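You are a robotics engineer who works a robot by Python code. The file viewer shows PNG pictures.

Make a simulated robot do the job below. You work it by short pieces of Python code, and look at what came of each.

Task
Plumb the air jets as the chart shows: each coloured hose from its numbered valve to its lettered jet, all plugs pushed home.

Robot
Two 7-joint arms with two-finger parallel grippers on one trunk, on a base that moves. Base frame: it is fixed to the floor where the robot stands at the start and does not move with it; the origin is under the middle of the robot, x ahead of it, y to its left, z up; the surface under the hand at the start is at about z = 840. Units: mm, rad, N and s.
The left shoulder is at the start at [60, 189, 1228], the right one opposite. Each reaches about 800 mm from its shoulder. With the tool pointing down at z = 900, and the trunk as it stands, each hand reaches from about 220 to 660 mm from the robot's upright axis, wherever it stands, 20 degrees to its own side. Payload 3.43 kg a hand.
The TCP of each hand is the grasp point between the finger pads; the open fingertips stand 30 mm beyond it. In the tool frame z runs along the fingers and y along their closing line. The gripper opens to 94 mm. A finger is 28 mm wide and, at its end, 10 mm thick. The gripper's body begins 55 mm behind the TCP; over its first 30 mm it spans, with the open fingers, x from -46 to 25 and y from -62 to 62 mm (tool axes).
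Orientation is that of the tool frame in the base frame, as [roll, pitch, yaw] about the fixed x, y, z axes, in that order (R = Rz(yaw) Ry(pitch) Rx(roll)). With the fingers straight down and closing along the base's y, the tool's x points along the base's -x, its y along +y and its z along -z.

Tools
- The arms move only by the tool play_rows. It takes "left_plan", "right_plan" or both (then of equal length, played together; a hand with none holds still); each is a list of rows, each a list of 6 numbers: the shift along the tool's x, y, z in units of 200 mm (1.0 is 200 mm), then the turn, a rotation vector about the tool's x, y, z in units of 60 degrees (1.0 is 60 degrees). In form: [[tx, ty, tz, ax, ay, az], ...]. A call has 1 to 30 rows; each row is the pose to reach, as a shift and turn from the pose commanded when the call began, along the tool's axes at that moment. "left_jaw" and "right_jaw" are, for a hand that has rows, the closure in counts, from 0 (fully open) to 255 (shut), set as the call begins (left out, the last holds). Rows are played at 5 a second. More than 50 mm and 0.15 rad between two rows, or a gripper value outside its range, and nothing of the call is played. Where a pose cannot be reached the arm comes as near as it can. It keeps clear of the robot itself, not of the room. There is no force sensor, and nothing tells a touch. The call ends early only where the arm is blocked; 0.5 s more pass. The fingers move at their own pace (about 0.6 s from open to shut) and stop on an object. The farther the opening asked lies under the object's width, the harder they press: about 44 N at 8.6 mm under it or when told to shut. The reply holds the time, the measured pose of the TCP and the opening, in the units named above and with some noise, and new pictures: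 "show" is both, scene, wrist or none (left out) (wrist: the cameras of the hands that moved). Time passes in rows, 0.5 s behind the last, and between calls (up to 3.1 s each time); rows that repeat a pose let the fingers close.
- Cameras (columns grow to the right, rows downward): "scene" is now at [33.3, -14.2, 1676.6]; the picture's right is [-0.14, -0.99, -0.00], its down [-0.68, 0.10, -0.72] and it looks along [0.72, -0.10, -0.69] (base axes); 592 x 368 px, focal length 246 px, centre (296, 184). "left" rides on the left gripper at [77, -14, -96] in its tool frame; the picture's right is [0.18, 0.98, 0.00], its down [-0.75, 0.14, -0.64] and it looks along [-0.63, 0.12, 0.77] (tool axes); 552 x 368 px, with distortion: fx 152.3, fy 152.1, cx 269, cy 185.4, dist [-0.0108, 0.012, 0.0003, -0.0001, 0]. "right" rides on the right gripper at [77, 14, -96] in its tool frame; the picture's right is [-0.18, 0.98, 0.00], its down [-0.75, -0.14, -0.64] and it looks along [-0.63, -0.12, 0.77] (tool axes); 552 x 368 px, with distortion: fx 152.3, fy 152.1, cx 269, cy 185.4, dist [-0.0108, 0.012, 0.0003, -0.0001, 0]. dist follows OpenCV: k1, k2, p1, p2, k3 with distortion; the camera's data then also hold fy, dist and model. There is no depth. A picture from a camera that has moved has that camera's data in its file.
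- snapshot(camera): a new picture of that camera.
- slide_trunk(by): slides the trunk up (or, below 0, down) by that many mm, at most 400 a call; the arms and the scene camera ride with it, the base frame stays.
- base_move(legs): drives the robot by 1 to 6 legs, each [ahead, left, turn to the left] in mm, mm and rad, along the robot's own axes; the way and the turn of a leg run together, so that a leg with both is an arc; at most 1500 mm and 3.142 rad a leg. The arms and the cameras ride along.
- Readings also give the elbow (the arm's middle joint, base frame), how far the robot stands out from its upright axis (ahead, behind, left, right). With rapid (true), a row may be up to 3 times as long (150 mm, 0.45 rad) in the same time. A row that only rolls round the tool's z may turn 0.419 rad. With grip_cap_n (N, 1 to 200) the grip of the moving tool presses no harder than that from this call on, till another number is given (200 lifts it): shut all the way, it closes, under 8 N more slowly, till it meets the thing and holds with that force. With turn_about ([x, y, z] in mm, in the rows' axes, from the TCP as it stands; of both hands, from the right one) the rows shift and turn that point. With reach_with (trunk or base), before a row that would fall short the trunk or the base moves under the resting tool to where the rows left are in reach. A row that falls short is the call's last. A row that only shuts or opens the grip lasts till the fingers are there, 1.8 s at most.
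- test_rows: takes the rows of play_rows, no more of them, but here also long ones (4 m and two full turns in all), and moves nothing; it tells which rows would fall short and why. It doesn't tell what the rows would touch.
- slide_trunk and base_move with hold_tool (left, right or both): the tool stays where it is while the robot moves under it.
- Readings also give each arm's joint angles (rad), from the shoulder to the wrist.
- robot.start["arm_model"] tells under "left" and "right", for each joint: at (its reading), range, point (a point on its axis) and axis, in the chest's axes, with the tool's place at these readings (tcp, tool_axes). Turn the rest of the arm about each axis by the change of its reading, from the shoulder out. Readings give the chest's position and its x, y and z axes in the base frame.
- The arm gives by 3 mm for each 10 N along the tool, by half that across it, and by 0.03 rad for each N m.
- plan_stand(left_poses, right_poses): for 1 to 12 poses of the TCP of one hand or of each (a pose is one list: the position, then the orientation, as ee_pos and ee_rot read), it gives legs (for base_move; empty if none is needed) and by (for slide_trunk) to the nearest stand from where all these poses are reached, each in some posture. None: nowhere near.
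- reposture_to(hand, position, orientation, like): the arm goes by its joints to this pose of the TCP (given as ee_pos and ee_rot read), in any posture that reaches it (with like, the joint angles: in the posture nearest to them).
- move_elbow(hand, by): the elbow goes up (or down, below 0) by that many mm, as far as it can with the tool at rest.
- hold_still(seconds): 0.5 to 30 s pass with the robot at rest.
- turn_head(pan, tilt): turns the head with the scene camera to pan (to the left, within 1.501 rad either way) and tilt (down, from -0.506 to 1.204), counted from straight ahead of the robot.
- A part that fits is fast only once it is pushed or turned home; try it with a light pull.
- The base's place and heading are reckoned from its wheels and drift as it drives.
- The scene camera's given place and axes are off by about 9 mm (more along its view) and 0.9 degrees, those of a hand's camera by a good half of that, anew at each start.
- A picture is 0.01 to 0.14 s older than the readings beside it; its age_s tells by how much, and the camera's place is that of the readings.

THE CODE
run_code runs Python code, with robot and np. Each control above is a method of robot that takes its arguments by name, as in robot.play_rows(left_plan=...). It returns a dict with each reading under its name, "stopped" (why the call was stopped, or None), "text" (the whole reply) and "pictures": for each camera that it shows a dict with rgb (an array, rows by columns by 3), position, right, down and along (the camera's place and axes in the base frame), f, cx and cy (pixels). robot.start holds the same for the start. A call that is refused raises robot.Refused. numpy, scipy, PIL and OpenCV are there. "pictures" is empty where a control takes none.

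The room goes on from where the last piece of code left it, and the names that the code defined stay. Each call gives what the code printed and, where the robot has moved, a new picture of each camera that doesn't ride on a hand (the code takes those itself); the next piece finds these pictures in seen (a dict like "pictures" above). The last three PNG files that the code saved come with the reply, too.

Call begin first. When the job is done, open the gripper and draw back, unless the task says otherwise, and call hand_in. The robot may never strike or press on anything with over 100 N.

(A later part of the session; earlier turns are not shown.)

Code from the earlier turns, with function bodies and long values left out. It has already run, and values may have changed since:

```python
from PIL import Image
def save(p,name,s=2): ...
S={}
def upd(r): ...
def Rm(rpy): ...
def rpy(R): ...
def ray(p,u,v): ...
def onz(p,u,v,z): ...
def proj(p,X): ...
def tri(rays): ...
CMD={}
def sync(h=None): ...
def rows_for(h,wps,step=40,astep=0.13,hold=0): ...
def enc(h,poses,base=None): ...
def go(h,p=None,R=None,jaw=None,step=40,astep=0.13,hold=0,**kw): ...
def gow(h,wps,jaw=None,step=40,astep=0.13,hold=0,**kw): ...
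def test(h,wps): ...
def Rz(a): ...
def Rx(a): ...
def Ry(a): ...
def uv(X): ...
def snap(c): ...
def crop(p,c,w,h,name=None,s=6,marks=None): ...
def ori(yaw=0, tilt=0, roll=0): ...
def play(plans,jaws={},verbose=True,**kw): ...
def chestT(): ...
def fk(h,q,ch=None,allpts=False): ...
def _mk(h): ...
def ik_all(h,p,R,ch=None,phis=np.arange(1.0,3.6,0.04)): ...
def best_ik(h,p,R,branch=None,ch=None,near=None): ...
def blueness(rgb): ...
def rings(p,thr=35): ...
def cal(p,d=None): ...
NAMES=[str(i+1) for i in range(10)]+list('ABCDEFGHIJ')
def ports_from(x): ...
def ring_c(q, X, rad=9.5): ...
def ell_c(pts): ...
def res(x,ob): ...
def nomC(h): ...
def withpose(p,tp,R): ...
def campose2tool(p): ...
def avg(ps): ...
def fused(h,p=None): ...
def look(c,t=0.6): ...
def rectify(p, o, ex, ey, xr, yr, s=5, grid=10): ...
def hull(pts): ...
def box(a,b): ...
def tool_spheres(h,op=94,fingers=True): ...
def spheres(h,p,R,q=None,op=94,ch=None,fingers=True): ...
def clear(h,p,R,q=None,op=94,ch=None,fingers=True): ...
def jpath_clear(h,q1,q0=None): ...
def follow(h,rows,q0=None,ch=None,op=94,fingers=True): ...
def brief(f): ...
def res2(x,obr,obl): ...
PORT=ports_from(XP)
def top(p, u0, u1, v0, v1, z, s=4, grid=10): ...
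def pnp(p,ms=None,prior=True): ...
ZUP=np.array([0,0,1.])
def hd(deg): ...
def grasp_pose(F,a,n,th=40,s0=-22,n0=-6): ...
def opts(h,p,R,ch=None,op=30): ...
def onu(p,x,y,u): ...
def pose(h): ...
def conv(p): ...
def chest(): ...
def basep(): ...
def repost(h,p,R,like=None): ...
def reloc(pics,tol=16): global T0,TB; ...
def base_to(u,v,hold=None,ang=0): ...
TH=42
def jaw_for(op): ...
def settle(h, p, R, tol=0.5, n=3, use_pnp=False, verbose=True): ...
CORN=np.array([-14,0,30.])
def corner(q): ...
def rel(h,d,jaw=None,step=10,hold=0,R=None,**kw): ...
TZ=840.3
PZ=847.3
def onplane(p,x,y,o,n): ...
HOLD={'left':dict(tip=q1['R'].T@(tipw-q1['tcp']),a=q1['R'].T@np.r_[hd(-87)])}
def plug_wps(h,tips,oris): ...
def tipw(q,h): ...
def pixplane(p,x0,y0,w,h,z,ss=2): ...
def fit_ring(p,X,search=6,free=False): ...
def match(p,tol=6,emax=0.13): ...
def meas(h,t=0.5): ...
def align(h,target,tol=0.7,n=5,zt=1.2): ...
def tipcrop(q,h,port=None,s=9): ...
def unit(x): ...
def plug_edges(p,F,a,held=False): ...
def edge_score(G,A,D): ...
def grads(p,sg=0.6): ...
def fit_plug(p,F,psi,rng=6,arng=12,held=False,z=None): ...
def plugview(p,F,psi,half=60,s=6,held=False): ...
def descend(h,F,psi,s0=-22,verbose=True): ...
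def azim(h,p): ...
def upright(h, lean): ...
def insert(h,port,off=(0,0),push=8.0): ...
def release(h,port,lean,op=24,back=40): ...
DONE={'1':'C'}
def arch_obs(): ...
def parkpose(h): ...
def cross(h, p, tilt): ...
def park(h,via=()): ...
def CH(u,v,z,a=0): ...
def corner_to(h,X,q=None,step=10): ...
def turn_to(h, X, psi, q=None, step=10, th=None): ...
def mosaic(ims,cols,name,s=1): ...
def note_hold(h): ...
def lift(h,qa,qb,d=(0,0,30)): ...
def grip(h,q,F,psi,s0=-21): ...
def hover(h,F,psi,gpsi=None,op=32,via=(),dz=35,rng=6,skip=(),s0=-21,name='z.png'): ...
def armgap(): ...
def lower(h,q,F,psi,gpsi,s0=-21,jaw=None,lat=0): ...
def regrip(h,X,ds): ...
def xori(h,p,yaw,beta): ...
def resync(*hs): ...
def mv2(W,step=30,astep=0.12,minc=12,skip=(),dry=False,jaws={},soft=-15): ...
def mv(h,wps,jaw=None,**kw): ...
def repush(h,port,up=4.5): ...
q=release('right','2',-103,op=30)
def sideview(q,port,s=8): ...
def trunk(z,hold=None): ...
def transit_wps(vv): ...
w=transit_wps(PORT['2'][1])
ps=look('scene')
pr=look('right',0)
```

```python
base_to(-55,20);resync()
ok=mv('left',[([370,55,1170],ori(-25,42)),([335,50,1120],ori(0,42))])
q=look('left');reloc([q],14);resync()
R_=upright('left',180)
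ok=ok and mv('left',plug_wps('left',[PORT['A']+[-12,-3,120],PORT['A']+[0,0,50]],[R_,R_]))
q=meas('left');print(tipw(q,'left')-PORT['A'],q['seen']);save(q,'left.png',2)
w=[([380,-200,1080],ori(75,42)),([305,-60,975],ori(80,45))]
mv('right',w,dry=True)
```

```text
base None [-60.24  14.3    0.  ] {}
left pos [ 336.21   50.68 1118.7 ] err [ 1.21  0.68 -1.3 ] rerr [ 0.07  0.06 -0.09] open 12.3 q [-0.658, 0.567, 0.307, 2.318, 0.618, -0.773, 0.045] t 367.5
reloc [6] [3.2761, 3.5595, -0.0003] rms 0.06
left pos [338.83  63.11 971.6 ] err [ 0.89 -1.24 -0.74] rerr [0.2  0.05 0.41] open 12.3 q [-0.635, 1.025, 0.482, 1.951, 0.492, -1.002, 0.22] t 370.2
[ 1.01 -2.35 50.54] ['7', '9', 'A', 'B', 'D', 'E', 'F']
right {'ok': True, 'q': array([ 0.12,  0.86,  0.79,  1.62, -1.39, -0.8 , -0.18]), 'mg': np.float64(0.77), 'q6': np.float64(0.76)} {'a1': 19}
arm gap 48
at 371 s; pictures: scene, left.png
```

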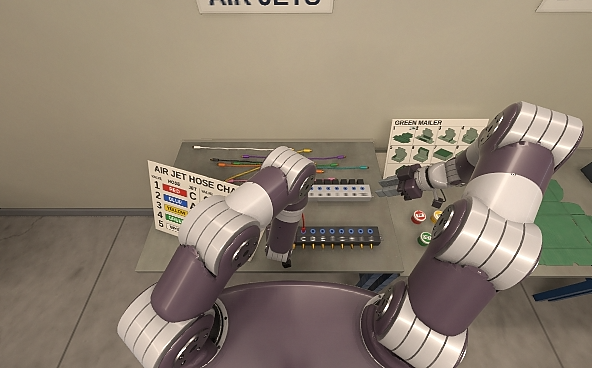

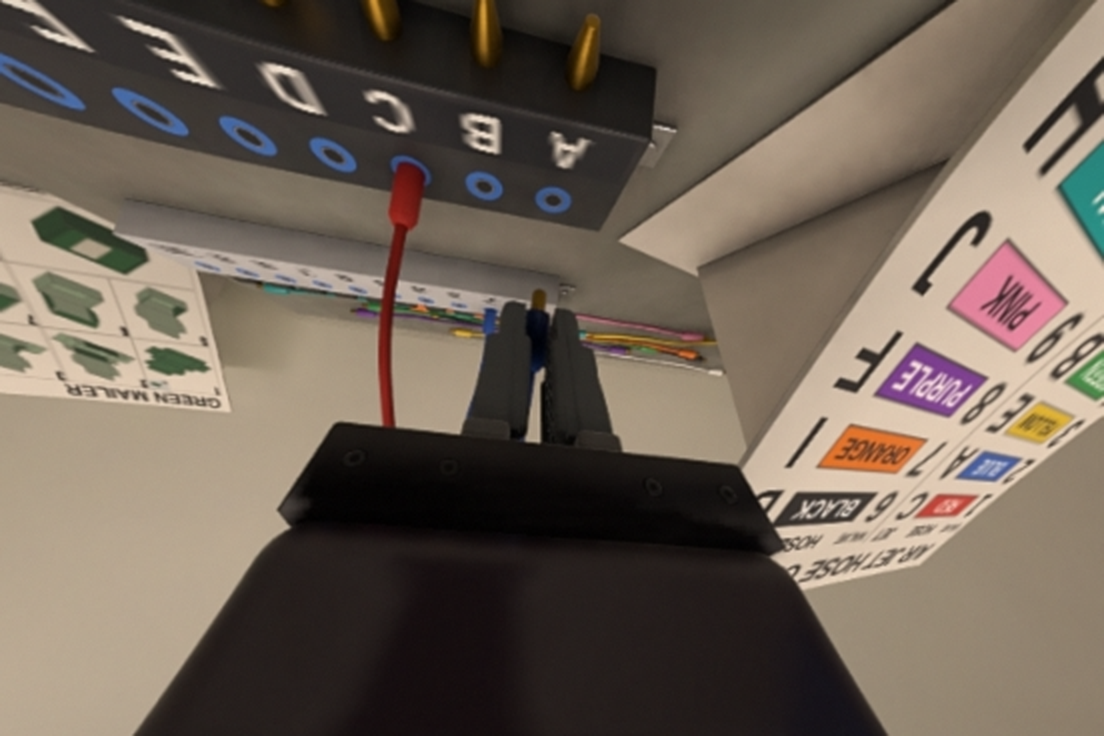

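```python
def match(p,tol=6,emax=0.13):
    out=[]
    for n in NAMES:
        X=PORT[n];d=X-p['position'];L=np.linalg.norm(d)
        if L>520 or -d[2]/L<0.18 or (-d[2]/L*19*152/L)<3.2: continue
        if n in DONE or n in DONE.values(): continue
        r=fit_ring(p,X,search=min(tol,14)//2*2)
        if r and r['e']<emax and np.linalg.norm(r['X']-X)<tol+2: out.append((n,r))
    return out
mv('right',w)
qr=meas('right');ql=meas('left');print(qr['seen'],ql['seen'])
def sidecheck(h,qh,qo,s=8):
    t=tipw(qh,h);a=qh['R']@HOLD[h]['a'];n=qh['R']@np.array([np.cos(np.radians(TH)),0,-np.sin(np.radians(TH))])
    return rectify(qo,t,n,a,(-25,25),(-60,15),s,5)
Image.fromarray(sidecheck('left',ql,qr)).save('z.png');save(qr,'right.png',2)
```

```text
right pos [306.58 -61.   973.8 ] err [ 1.58 -1.   -1.2 ] rerr [-0.1   0.21 -0.16] open 30.2 q [0.122, 0.857, 0.778, 1.627, -1.393, -0.796, -0.169] t 373.1
['A', 'B', 'D', 'E', 'F'] ['A', 'B', 'D', 'E', 'F']
at 374 s; pictures: scene, z.png, right.png
```

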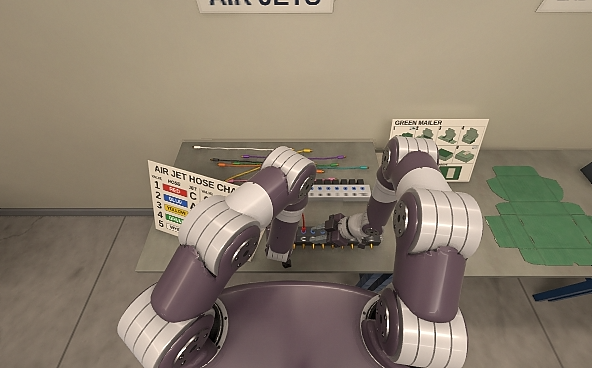

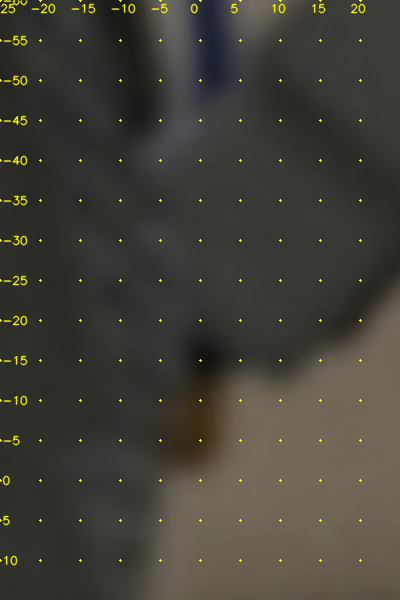

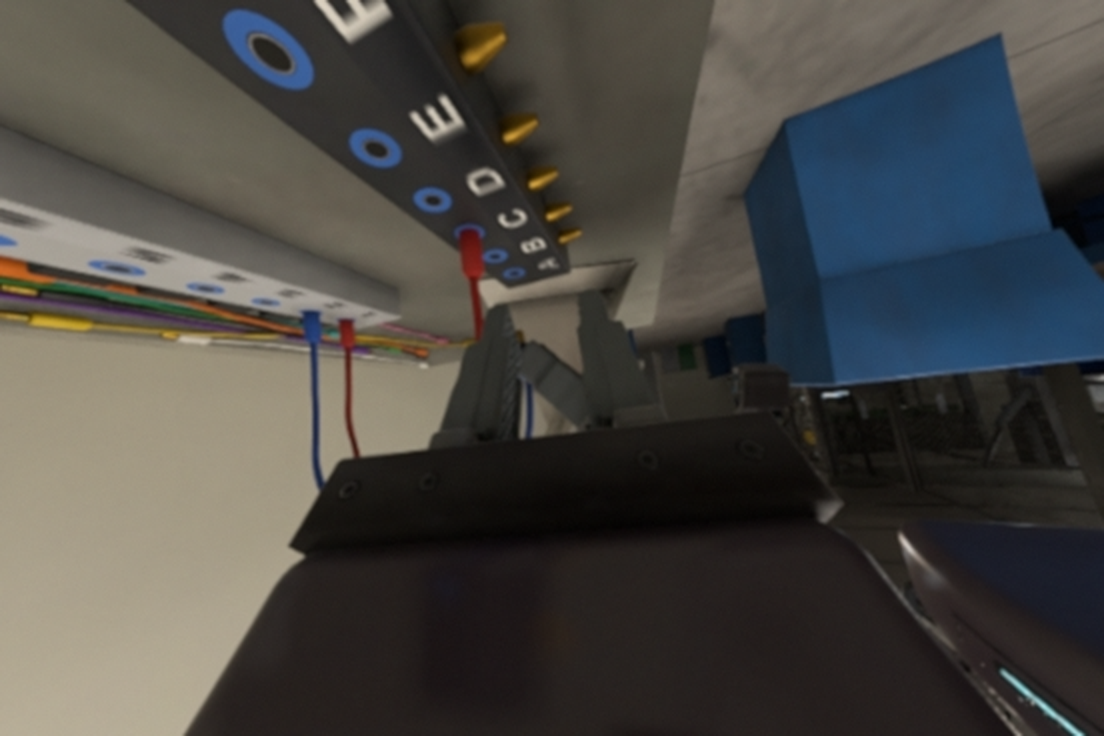

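```python
rel('right',[-5,0,0],jaw=jaw_for(60),hold=2)
rel('left',PORT['A']+[0,0,25]-tipw(ql,'left'),step=12)
qr=meas('right');ql=meas('left');print(qr['seen'],ql['seen'],tipw(ql,'left')-PORT['A'])
mosaic([sidecheck('left',ql,qr),tipcrop(ql,'left','A')],2,'z.png')
```

```text
['A', 'B', 'D', 'E', 'F'] ['A', 'B', 'D', 'E', 'F'] [-0.15  1.08 25.33]
at 377 s; pictures: scene, z.png
```

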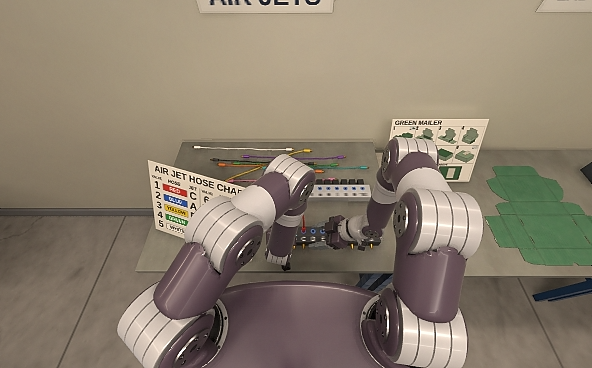

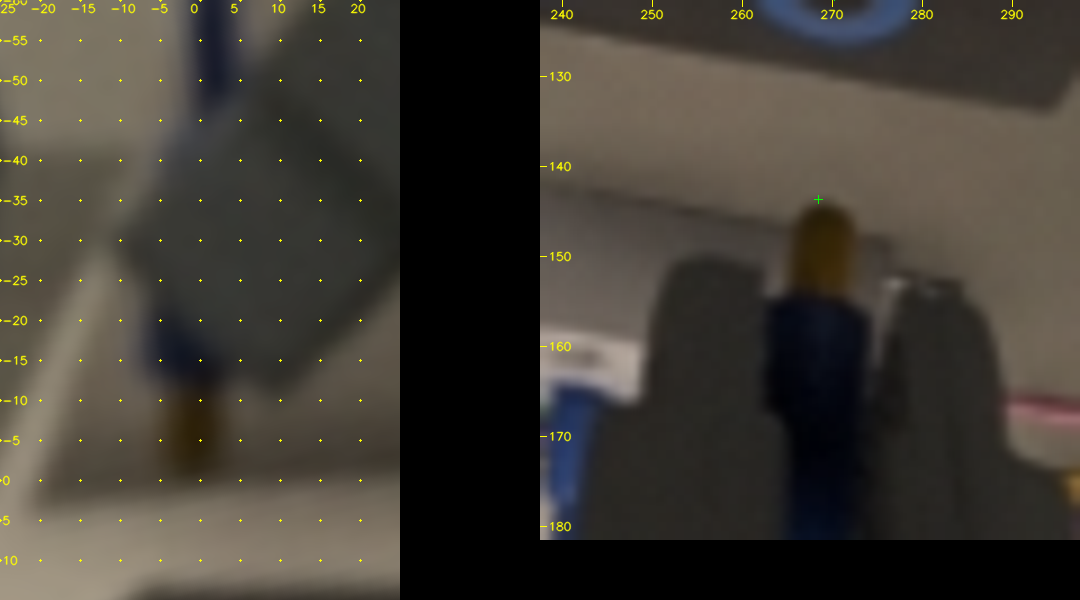

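```python
NT=np.array([np.cos(np.radians(TH)),0,-np.sin(np.radians(TH))])
def fixhold(h,dn=0,tilt=0,dy=0,ds=0):
    H=HOLD[h];H['tip']=H['tip']+NT*dn+[0,dy,0]+H['a']*ds;H['a']=unit(H['a']+NT*np.radians(tilt))
def reorient(h,lean):
    q=meas(h,0);R=upright(h,lean);t=tipw(q,h);dR=R@q['R'].T
    play({h:rows_for(h,[(CMD[h][0]+(t-R@HOLD[h]['tip'])-q['tcp'],dR@CMD[h][1])],10,0.06)},verbose=False)
fixhold('left',-1.0,-3,0.6,-0.3);reorient('left',180)
ok,q=insert('left','A',(0.3,0))
qr=meas('right');Image.fromarray(sidecheck('left',q,qr)).save('z.png')
```

```text
err [ -0.47  -0.94 -21.63] ['A', 'B', 'D', 'E', 'F'] 0.02
  err [-0.7   0.55  0.73] ['A', 'B', 'D', 'E', 'F'] 0.02
  err [ 0.17 -0.32  0.28] ['A', 'B', 'D', 'E', 'F'] 0.02
  cmd -2 tip [ 0.55  0.3  -1.53] 4 [-0.13 -0.21  0.12]
  cmd -6 tip [-0.61 -0.56 -3.91] 4 [-0.26 -0.21  0.09]
  cmd -11 tip [-0.44 -0.64 -8.2 ] 3 [-0.29 -0.61  0.07]
  cmd -16 tip [ -0.23  -0.68 -12.07] 3 [-0.27 -0.47  0.06]
  cmd -19.5 tip [ -0.15  -0.66 -13.55] 3 [-0.18 -0.83  0.21]
  cmd -22.5 tip [ -0.06  -0.78 -13.62] 3 [-0.28 -1.23  0.22]
  stop at -13.6 lag 8.9
at 390 s; pictures: scene, m.png, z.png
```

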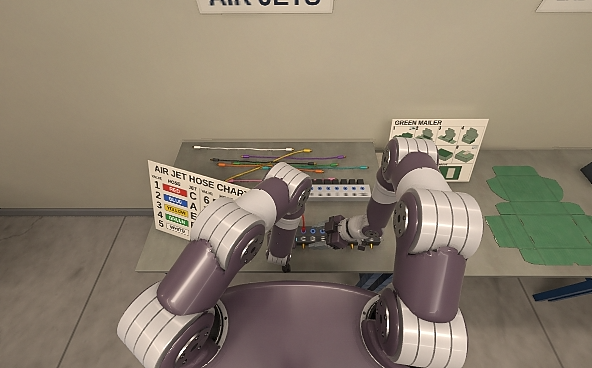

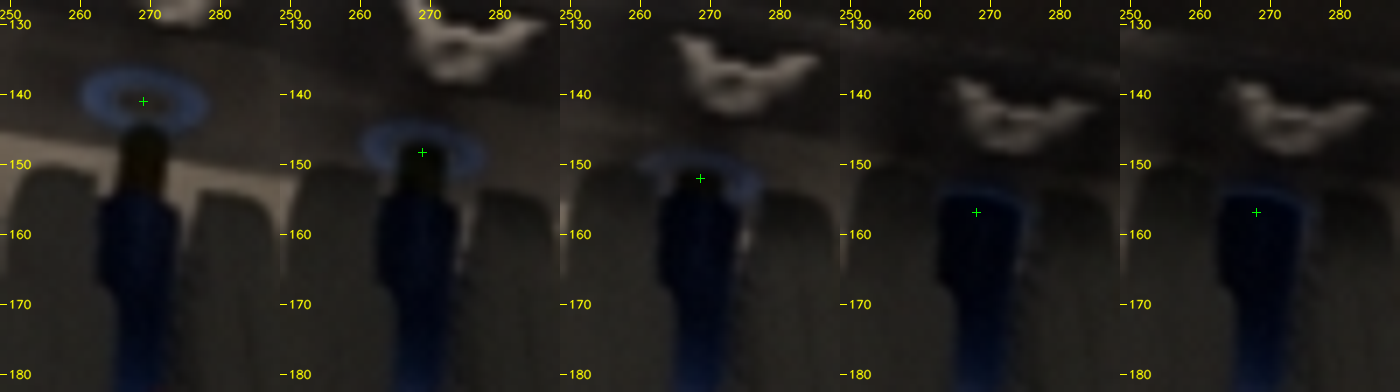

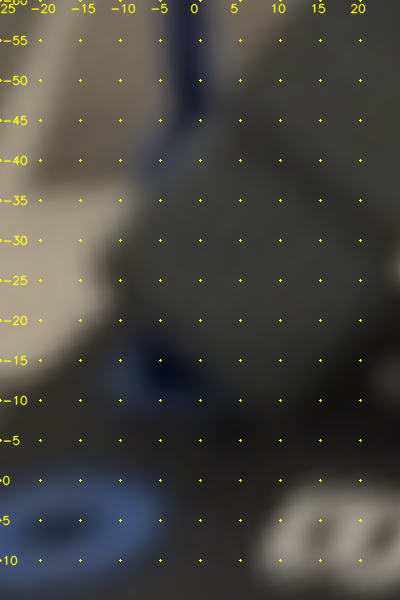

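```python
def repush(h,port,up=3.5):
    P=PORT[port];q=meas(h,0);t=tipw(q,h)
    rel(h,[0,0,0],jaw=jaw_for(22),hold=2);rel(h,[0,0,up+3],step=4)
    q=align(h,t+[0,0,up],n=2,tol=1.0,zt=1.0)
    rel(h,[0,0,0],jaw=255,hold=5);q=meas(h);t0=tipw(q,h)-P
    rel(h,[0,0,-8],step=2);q=meas(h);t1=tipw(q,h)-P;print('  repush',t0,'->',t1)
    rel(h,[0,0,7+(t1-t0)[2]],step=3);return (t1-t0)[2]
repush('left','A');q=release('left','A',180)
qr=meas('right')
mosaic([sideview(q,'A'),sideview(q,'C'),sideview(qr,'A'),sideview(qr,'C')],4,'z.png')
```

```text
err [ 0.18  0.07 -2.13] ['B', 'D', 'E', 'F'] 0.04
  err [ 0.09 -0.26 -0.29] ['B', 'D', 'E'] 0.01
  repush [-0.15 -0.05 -9.5 ] -> [ 0.65 -0.49 -9.83]
at 402 s; pictures: scene, m.png, z.png
```

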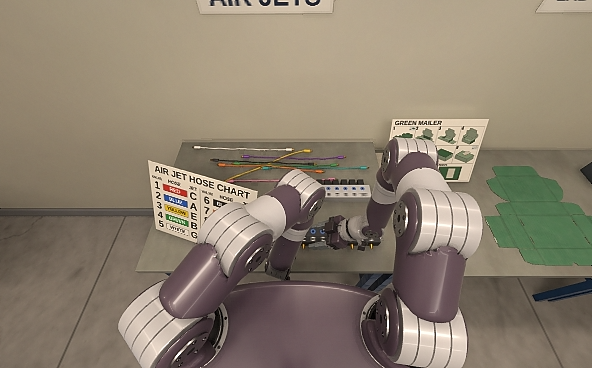

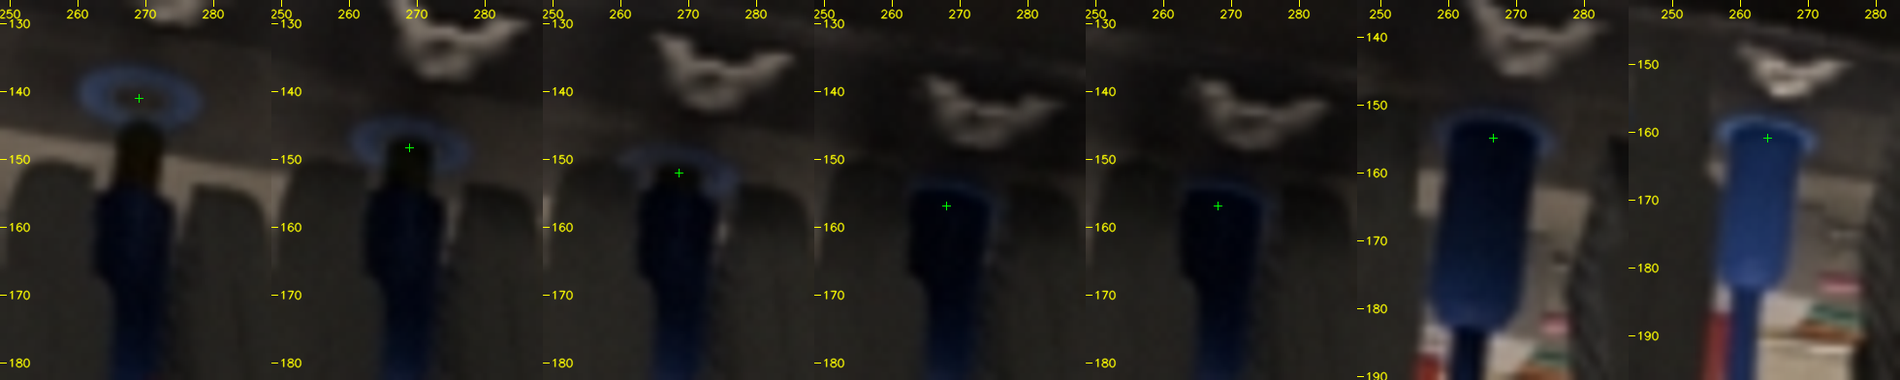

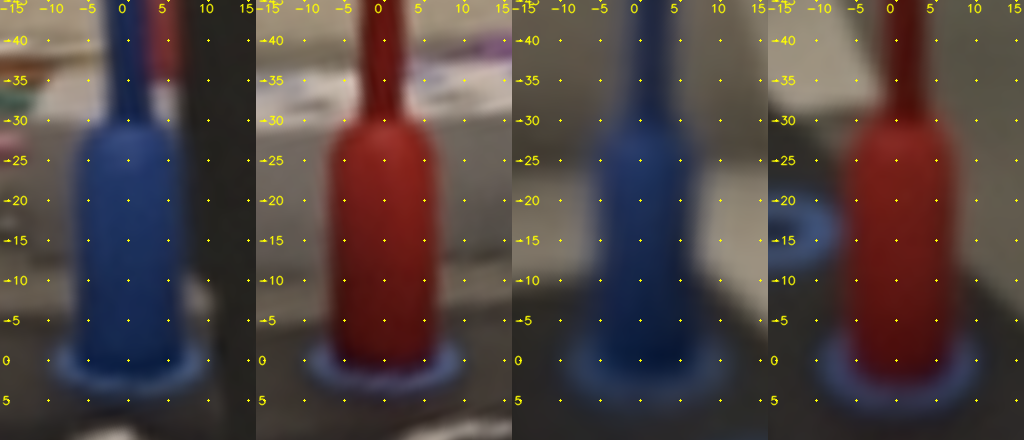

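```python
DONE['2']='A';arch_obs();resync()
def park_from_jets():
    p=CMD['left'][0]
    return park('left',[(p+[-15,-3,50],None),([305,min(p[1],40),1130],ori(-10,45)),([345,min(p[1],40)+40,1200],ori(-20,55))])
ok=mv('right',[([330,-180,1060],ori(65,42))])
ok=park('right');ok=park_from_jets()
def drive(u,v=20):
    b=basep();base_to(b[0]+(u-b[0])*0.97,v);resync()
ps=look('scene',0);crop(ps,(290,200),220,130,'z.png',6)
```

```text
right pos [ 330.26 -178.74 1058.8 ] err [ 0.26  1.26 -1.2 ] rerr [ 0.49 -0.15  0.34] open 60.2 q [0.469, 0.627, 0.632, 1.848, -1.644, -0.744, 0.052] t 405.2
right pos [ 332.52 -309.84 1225.1 ] err [-0.69  2.18 -2.5 ] rerr [ 0.36 -0.13  0.18] open 60.2 q [0.407, 0.279, 0.279, 1.895, 0.01, 0.684, -0.066] t 410.0
left pos [ 333.79  347.62 1238.7 ] err [ 0.62 -0.45 -0.8 ] rerr [-0.09 -0.03  0.12] open 24.4 q [0.4, 0.333, 0.145, 1.946, 0.003, 0.716, -0.054] t 416.5
at 416 s; pictures: scene, z.png
```

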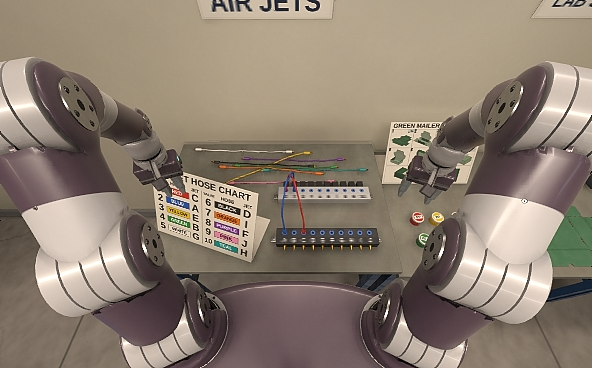

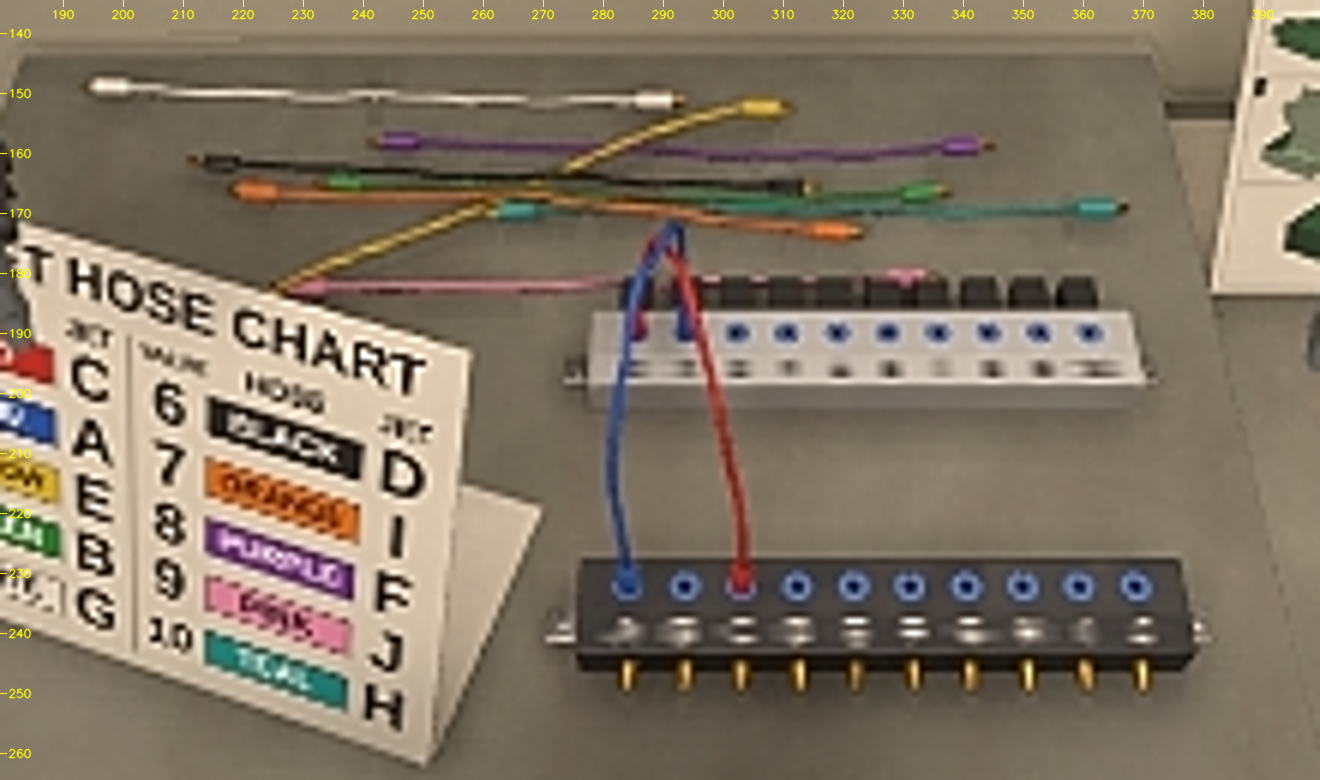

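```python
drive(225,20)
mv('right',[([660,-230,1080],ori(60,0))]);q=look('right');reloc([q],14);resync();q=look('right',0);qR=q
mv('left',[([700,260,1050],ori(-90,-25))]);q=meas('left');print(q['seen'],q['dx'],basep())
Image.fromarray(top(q,540,890,-20,600,PZ,2.8,20)).save('z.png');save(q,'left.png',2)
```

```text
base None [209.07  24.42   0.04] {}
right pos [ 659.9 -229.  1077.8] err [-0.1  1.  -2.2] rerr [-0.12  0.03  0.  ] open 60.2 q [0.161, 0.693, 0.367, 1.689, -0.005, 0.389, -1.201] t 422.3
reloc [9] [-1.8602, -0.8438, 0.0001] rms 0.06
left pos [ 701.9   257.83 1049.4 ] err [ 1.9  -2.17 -0.6 ] rerr [0.27 0.24 0.22] open 24.4 q [-0.091, 0.955, 0.25, 1.513, -0.806, 0.628, -0.77] t 427.2
['B'] [-0.19  0.03  0.18 -0.    0.   -0.  ] [207.2   23.56   0.04]
at 428 s; pictures: scene, z.png, left.png
```

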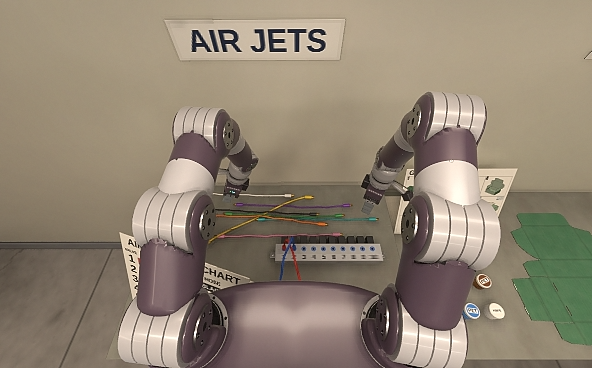

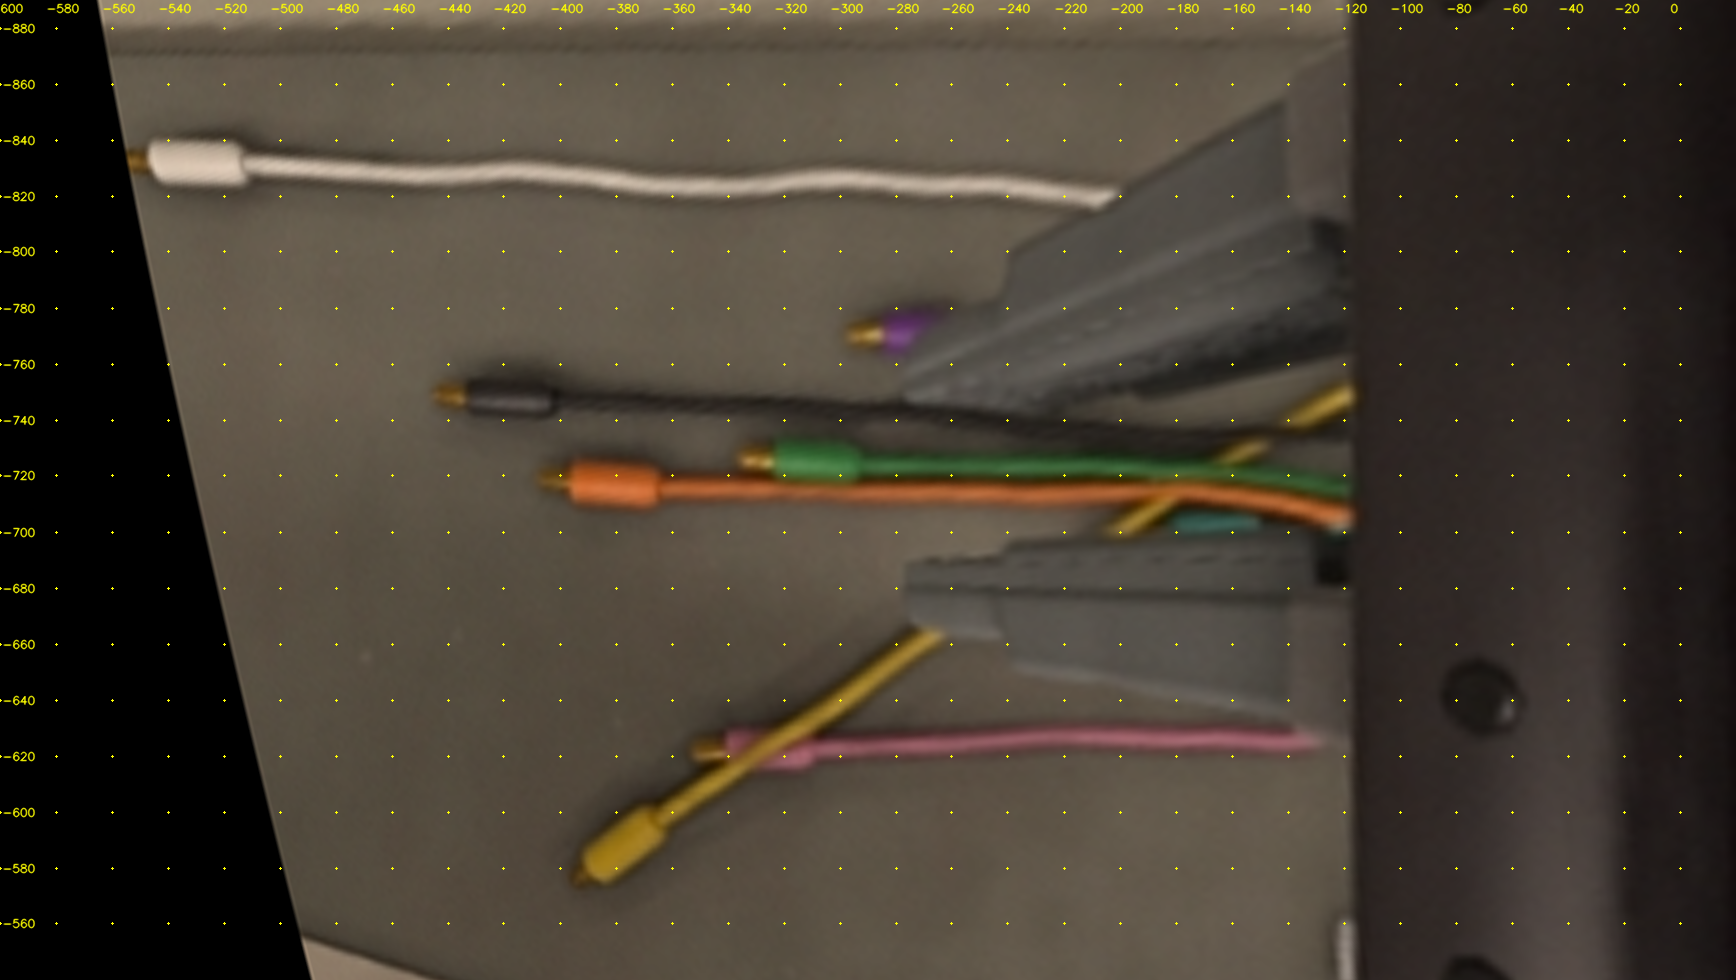

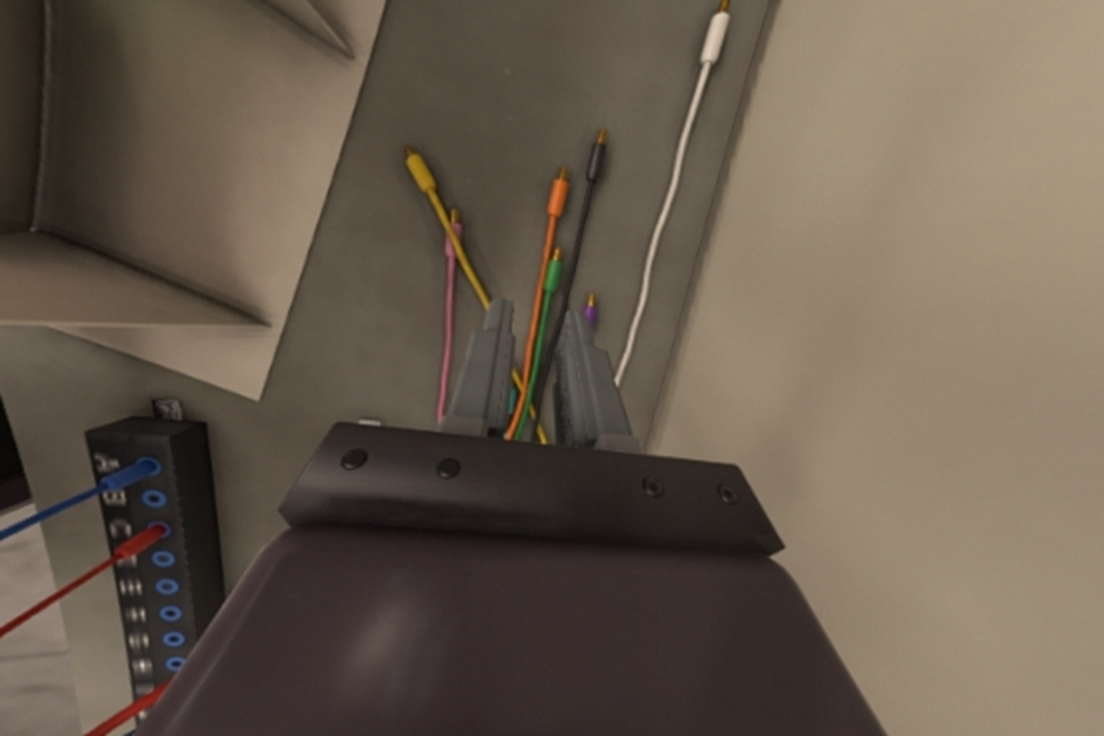

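```python
r=hover('left',[580,388],128,115,op=34,via=[([640,340,980],ori(-70,-40))])
if r: q,F,psi=r;print(clear('left',*pose('left'),S['left_joint angles']))
```

```text
left pos [599.28 358.21 907.6 ] err [ 0.89 -1.53  1.82] rerr [-0.15  0.21 -0.08] open 34.0 q [0.028, 1.438, 0.346, 1.157, -1.018, 0.927, -0.234] t 430.1
plug [583.46 384.72 847.3 ] 128.5 1.43 rings 0 corner [593.49 370.49 877.91] chest [ 211.91   21.62 1352.3 ]
{'chart': 22.78453049601785, 'sign': 546.1478948630021, 'wall': 196.7658406002547, 'table': 38.35260382854369, 'vblock': 109.87502970629987, 'jblock': 184.69009604101348, 'a1': 107.40439275531628, 'a2': 139.28707779002025}
at 431 s; pictures: scene, z.png
```

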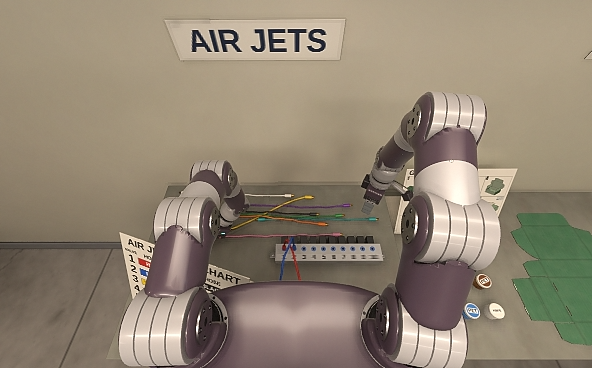

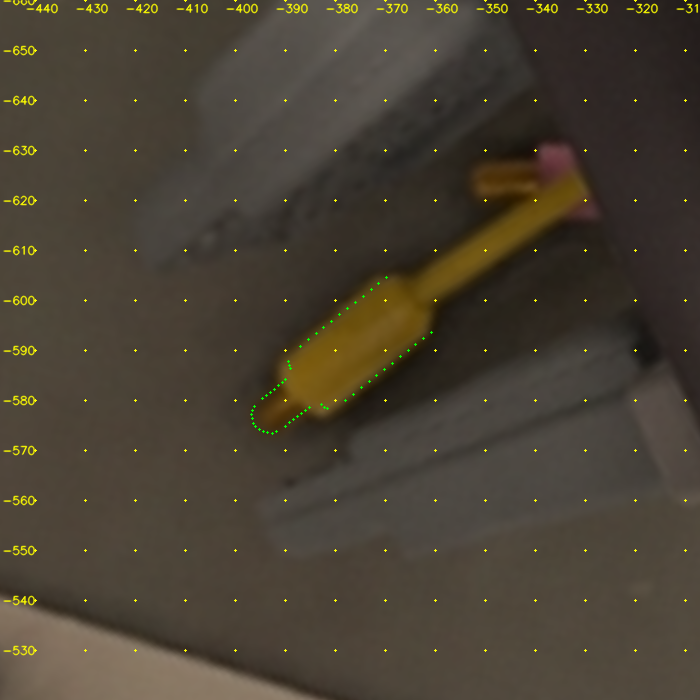

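```python
q,F,psi=lower('left',q,F,psi,115,jaw=30,s0=-19)
qa,qb=grip('left',q,F,psi,-19);qc=lift('left',qa,qb,(0,0,10))
def cw(X,psi,th=None):
    _,R=grasp_pose([0,0,0],hd(psi),ZUP,th or TH);return (np.array(X,float)-R@CORN,R)
resync('left')
ok=mv('left',[cw([620,450,TZ+12],102),cw([640,555,TZ+10],92)],step=12,skip=('table',))
ps=look('scene');crop(ps,(270,215),240,100,'z.png',7)
```

```text
low [594.28 369.3  843.98] [583.22 384.82 847.3 ] 128.7 1.38
 down [595.66 370.   840.81] s0 -18.9 lat -0.2
 held [595.42 369.92 840.98] open 12.4 tip [15.84  0.01 51.82] px [270.13 140.24] dpsi -2.5 s0 -22.2 1.39
left pos [641.24 541.22 878.8 ] err [ 0.79 -0.86 -1.98] rerr [0.47 0.08 0.19] open 12.4 q [0.44, 1.599, 0.307, 0.906, -1.663, 0.763, -0.443] t 443.6
at 444 s; pictures: scene, m.png, z.png
```

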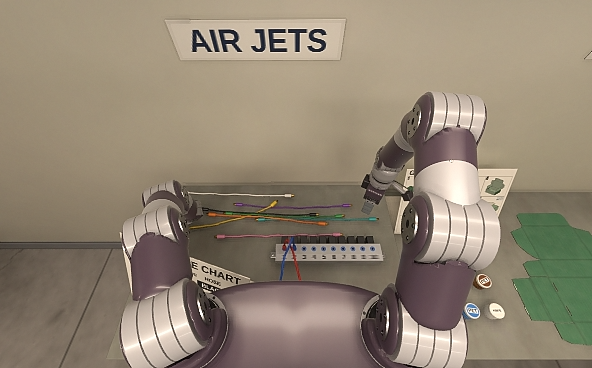

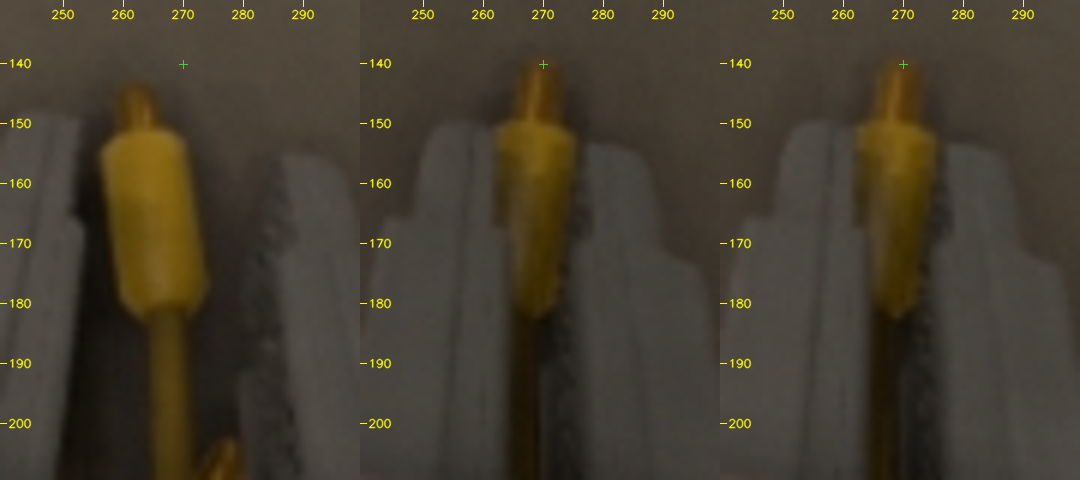

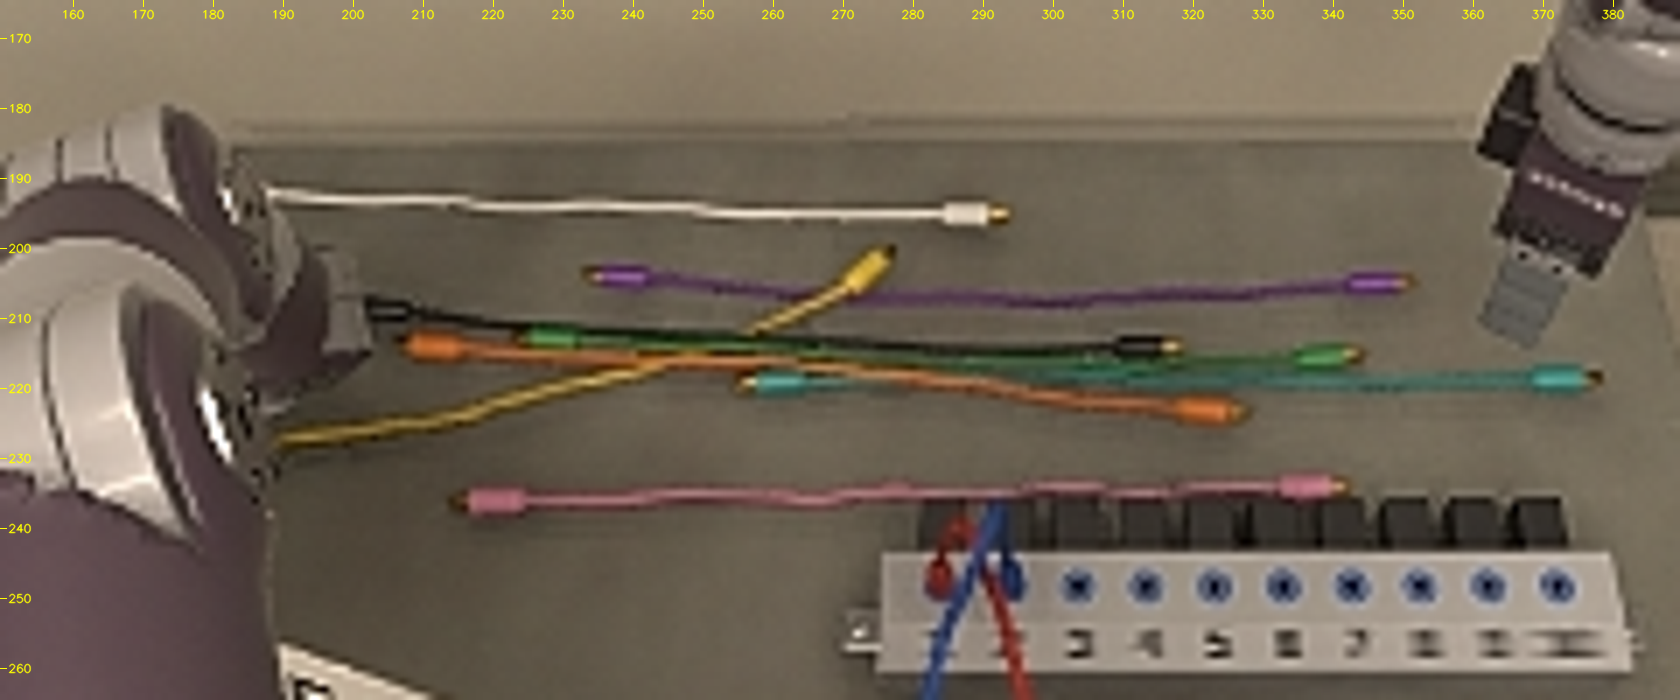

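```python
def setdown_regrip(h,X,s0=-21,op=28):
    q=meas(h,0);corner_to(h,[X[0],X[1],TZ+1.5],q,5);rel(h,[0,0,0],jaw=jaw_for(op),hold=4);q=meas(h)
    ax=q['R'][:,2];ps_=np.degrees(np.arctan2(ax[1],ax[0]))
    F,psi,sc=fit_plug(q,corner(q)+hd(ps_)*21,ps_,6,16);print(' plug',F,round(psi,1),'hand',round(ps_,1),round(sc,2))
    return grip(h,q,F,psi,s0+0.1*min(abs(psi-ps_),25))
qa,qb=setdown_regrip('left',[640,555]);qc=lift('left',qa,qb,(0,0,12))
resync('left')
ok=mv('left',[cw([645,650,TZ+15],90),cw([630,765,TZ+20],90)],step=12,skip=('table',))
ps=look('scene');crop(ps,(270,215),240,100,'z.png',7)
```

```text
plug [638.04 576.62 847.3 ] 96.0 hand 92.4 1.59
 down [640.61 555.45 841.72] s0 -21.7 lat 0.0
 down [639.65 556.21 840.13] s0 -20.3 lat 0.4
 held [639.38 555.3  839.79] open 12.1 tip [14.58 -0.67 50.44] px [269.28 141.82] dpsi -2.6 s0 -20.3 1.55
left {'ok': False, 'row': 13, 'n': 18, 'q': array([ 0.73,  2.03, -0.08,  0.38, -1.33,  0.6 , -1.22]), 'mg': np.float64(0.2151722118226984)} {'chart': -15, 'table': 13}
NOT PLAYED
at 454 s; pictures: scene, m.png, z.png
```

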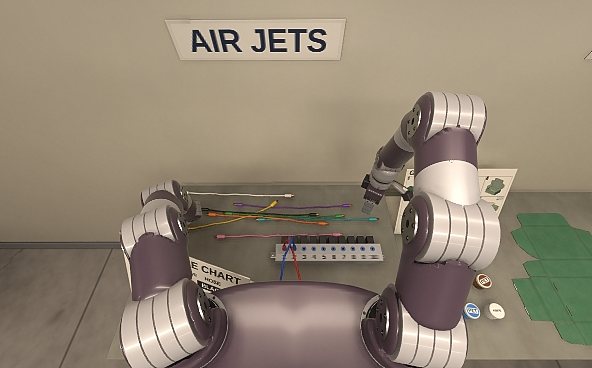

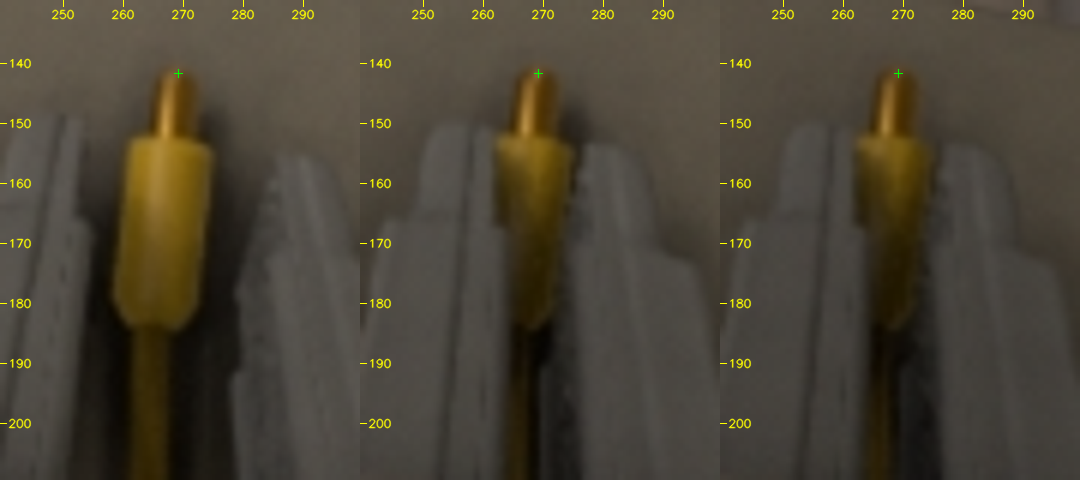

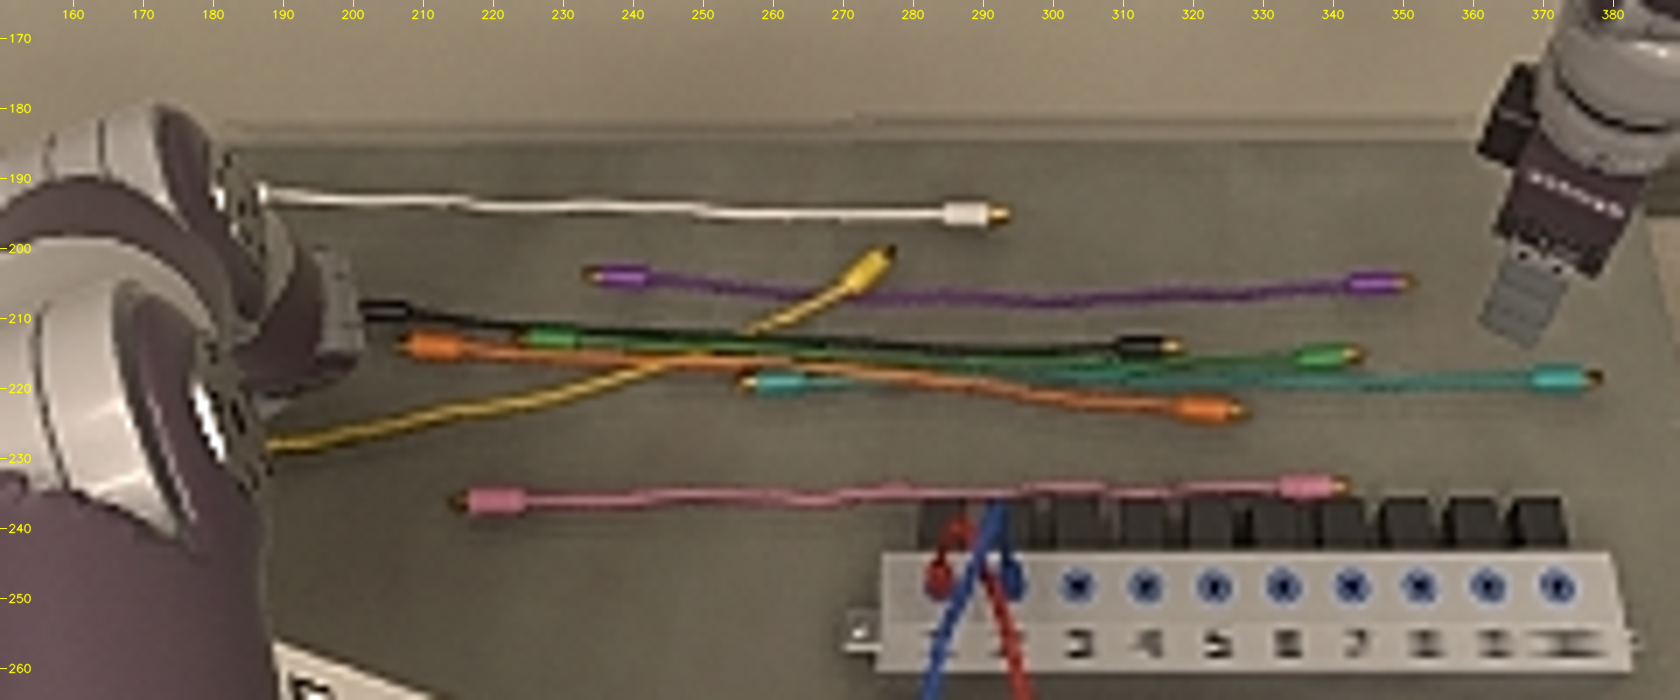

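```python
ok=mv('left',[cw([660,600,930],90),cw([670,670,1030],88),cw([665,720,1090],88)],step=12,skip=('table',),minc=20)
ps=look('scene');crop(ps,(270,215),240,100,'z.png',7)
```

```text
left pos [ 665.38  706.79 1121.5 ] err [ 0.83 -0.29  1.02] rerr [-0.15  0.22 -0.06] open 12.2 q [0.723, 1.159, 0.096, 1.117, -1.389, 0.581, -1.173] t 460.1
at 461 s; pictures: scene, z.png
```

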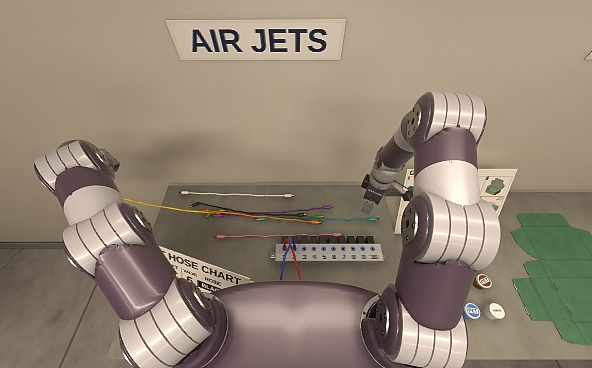

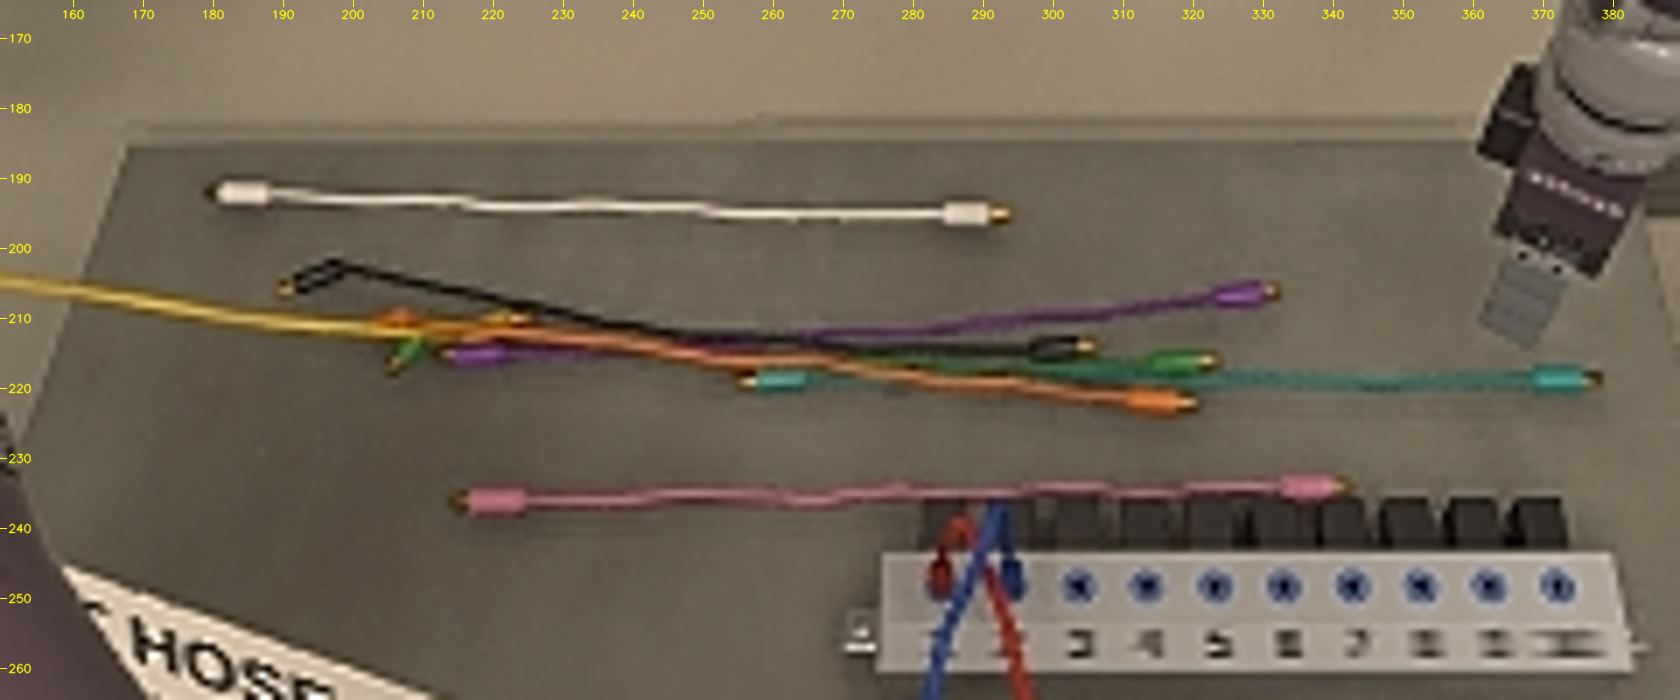

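```python
resync()
ok=mv('right',[([700,-60,1080],ori(75,10)),([730,210,1010],ori(80,25))])
q=meas('right');save(q,'right.png',2)
c=proj(q,[720,350,860])[0];crop(q,c,150,110,'z.png',8)
```

```text
right pos [ 729.39  211.08 1009.6 ] err [-0.61  1.08 -0.4 ] rerr [-0.02  0.3   0.08] open 60.2 q [-0.578, 1.339, 0.164, 0.85, 0.62, 0.567, -1.307] t 464.9
at 465 s; pictures: scene, right.png, z.png
```

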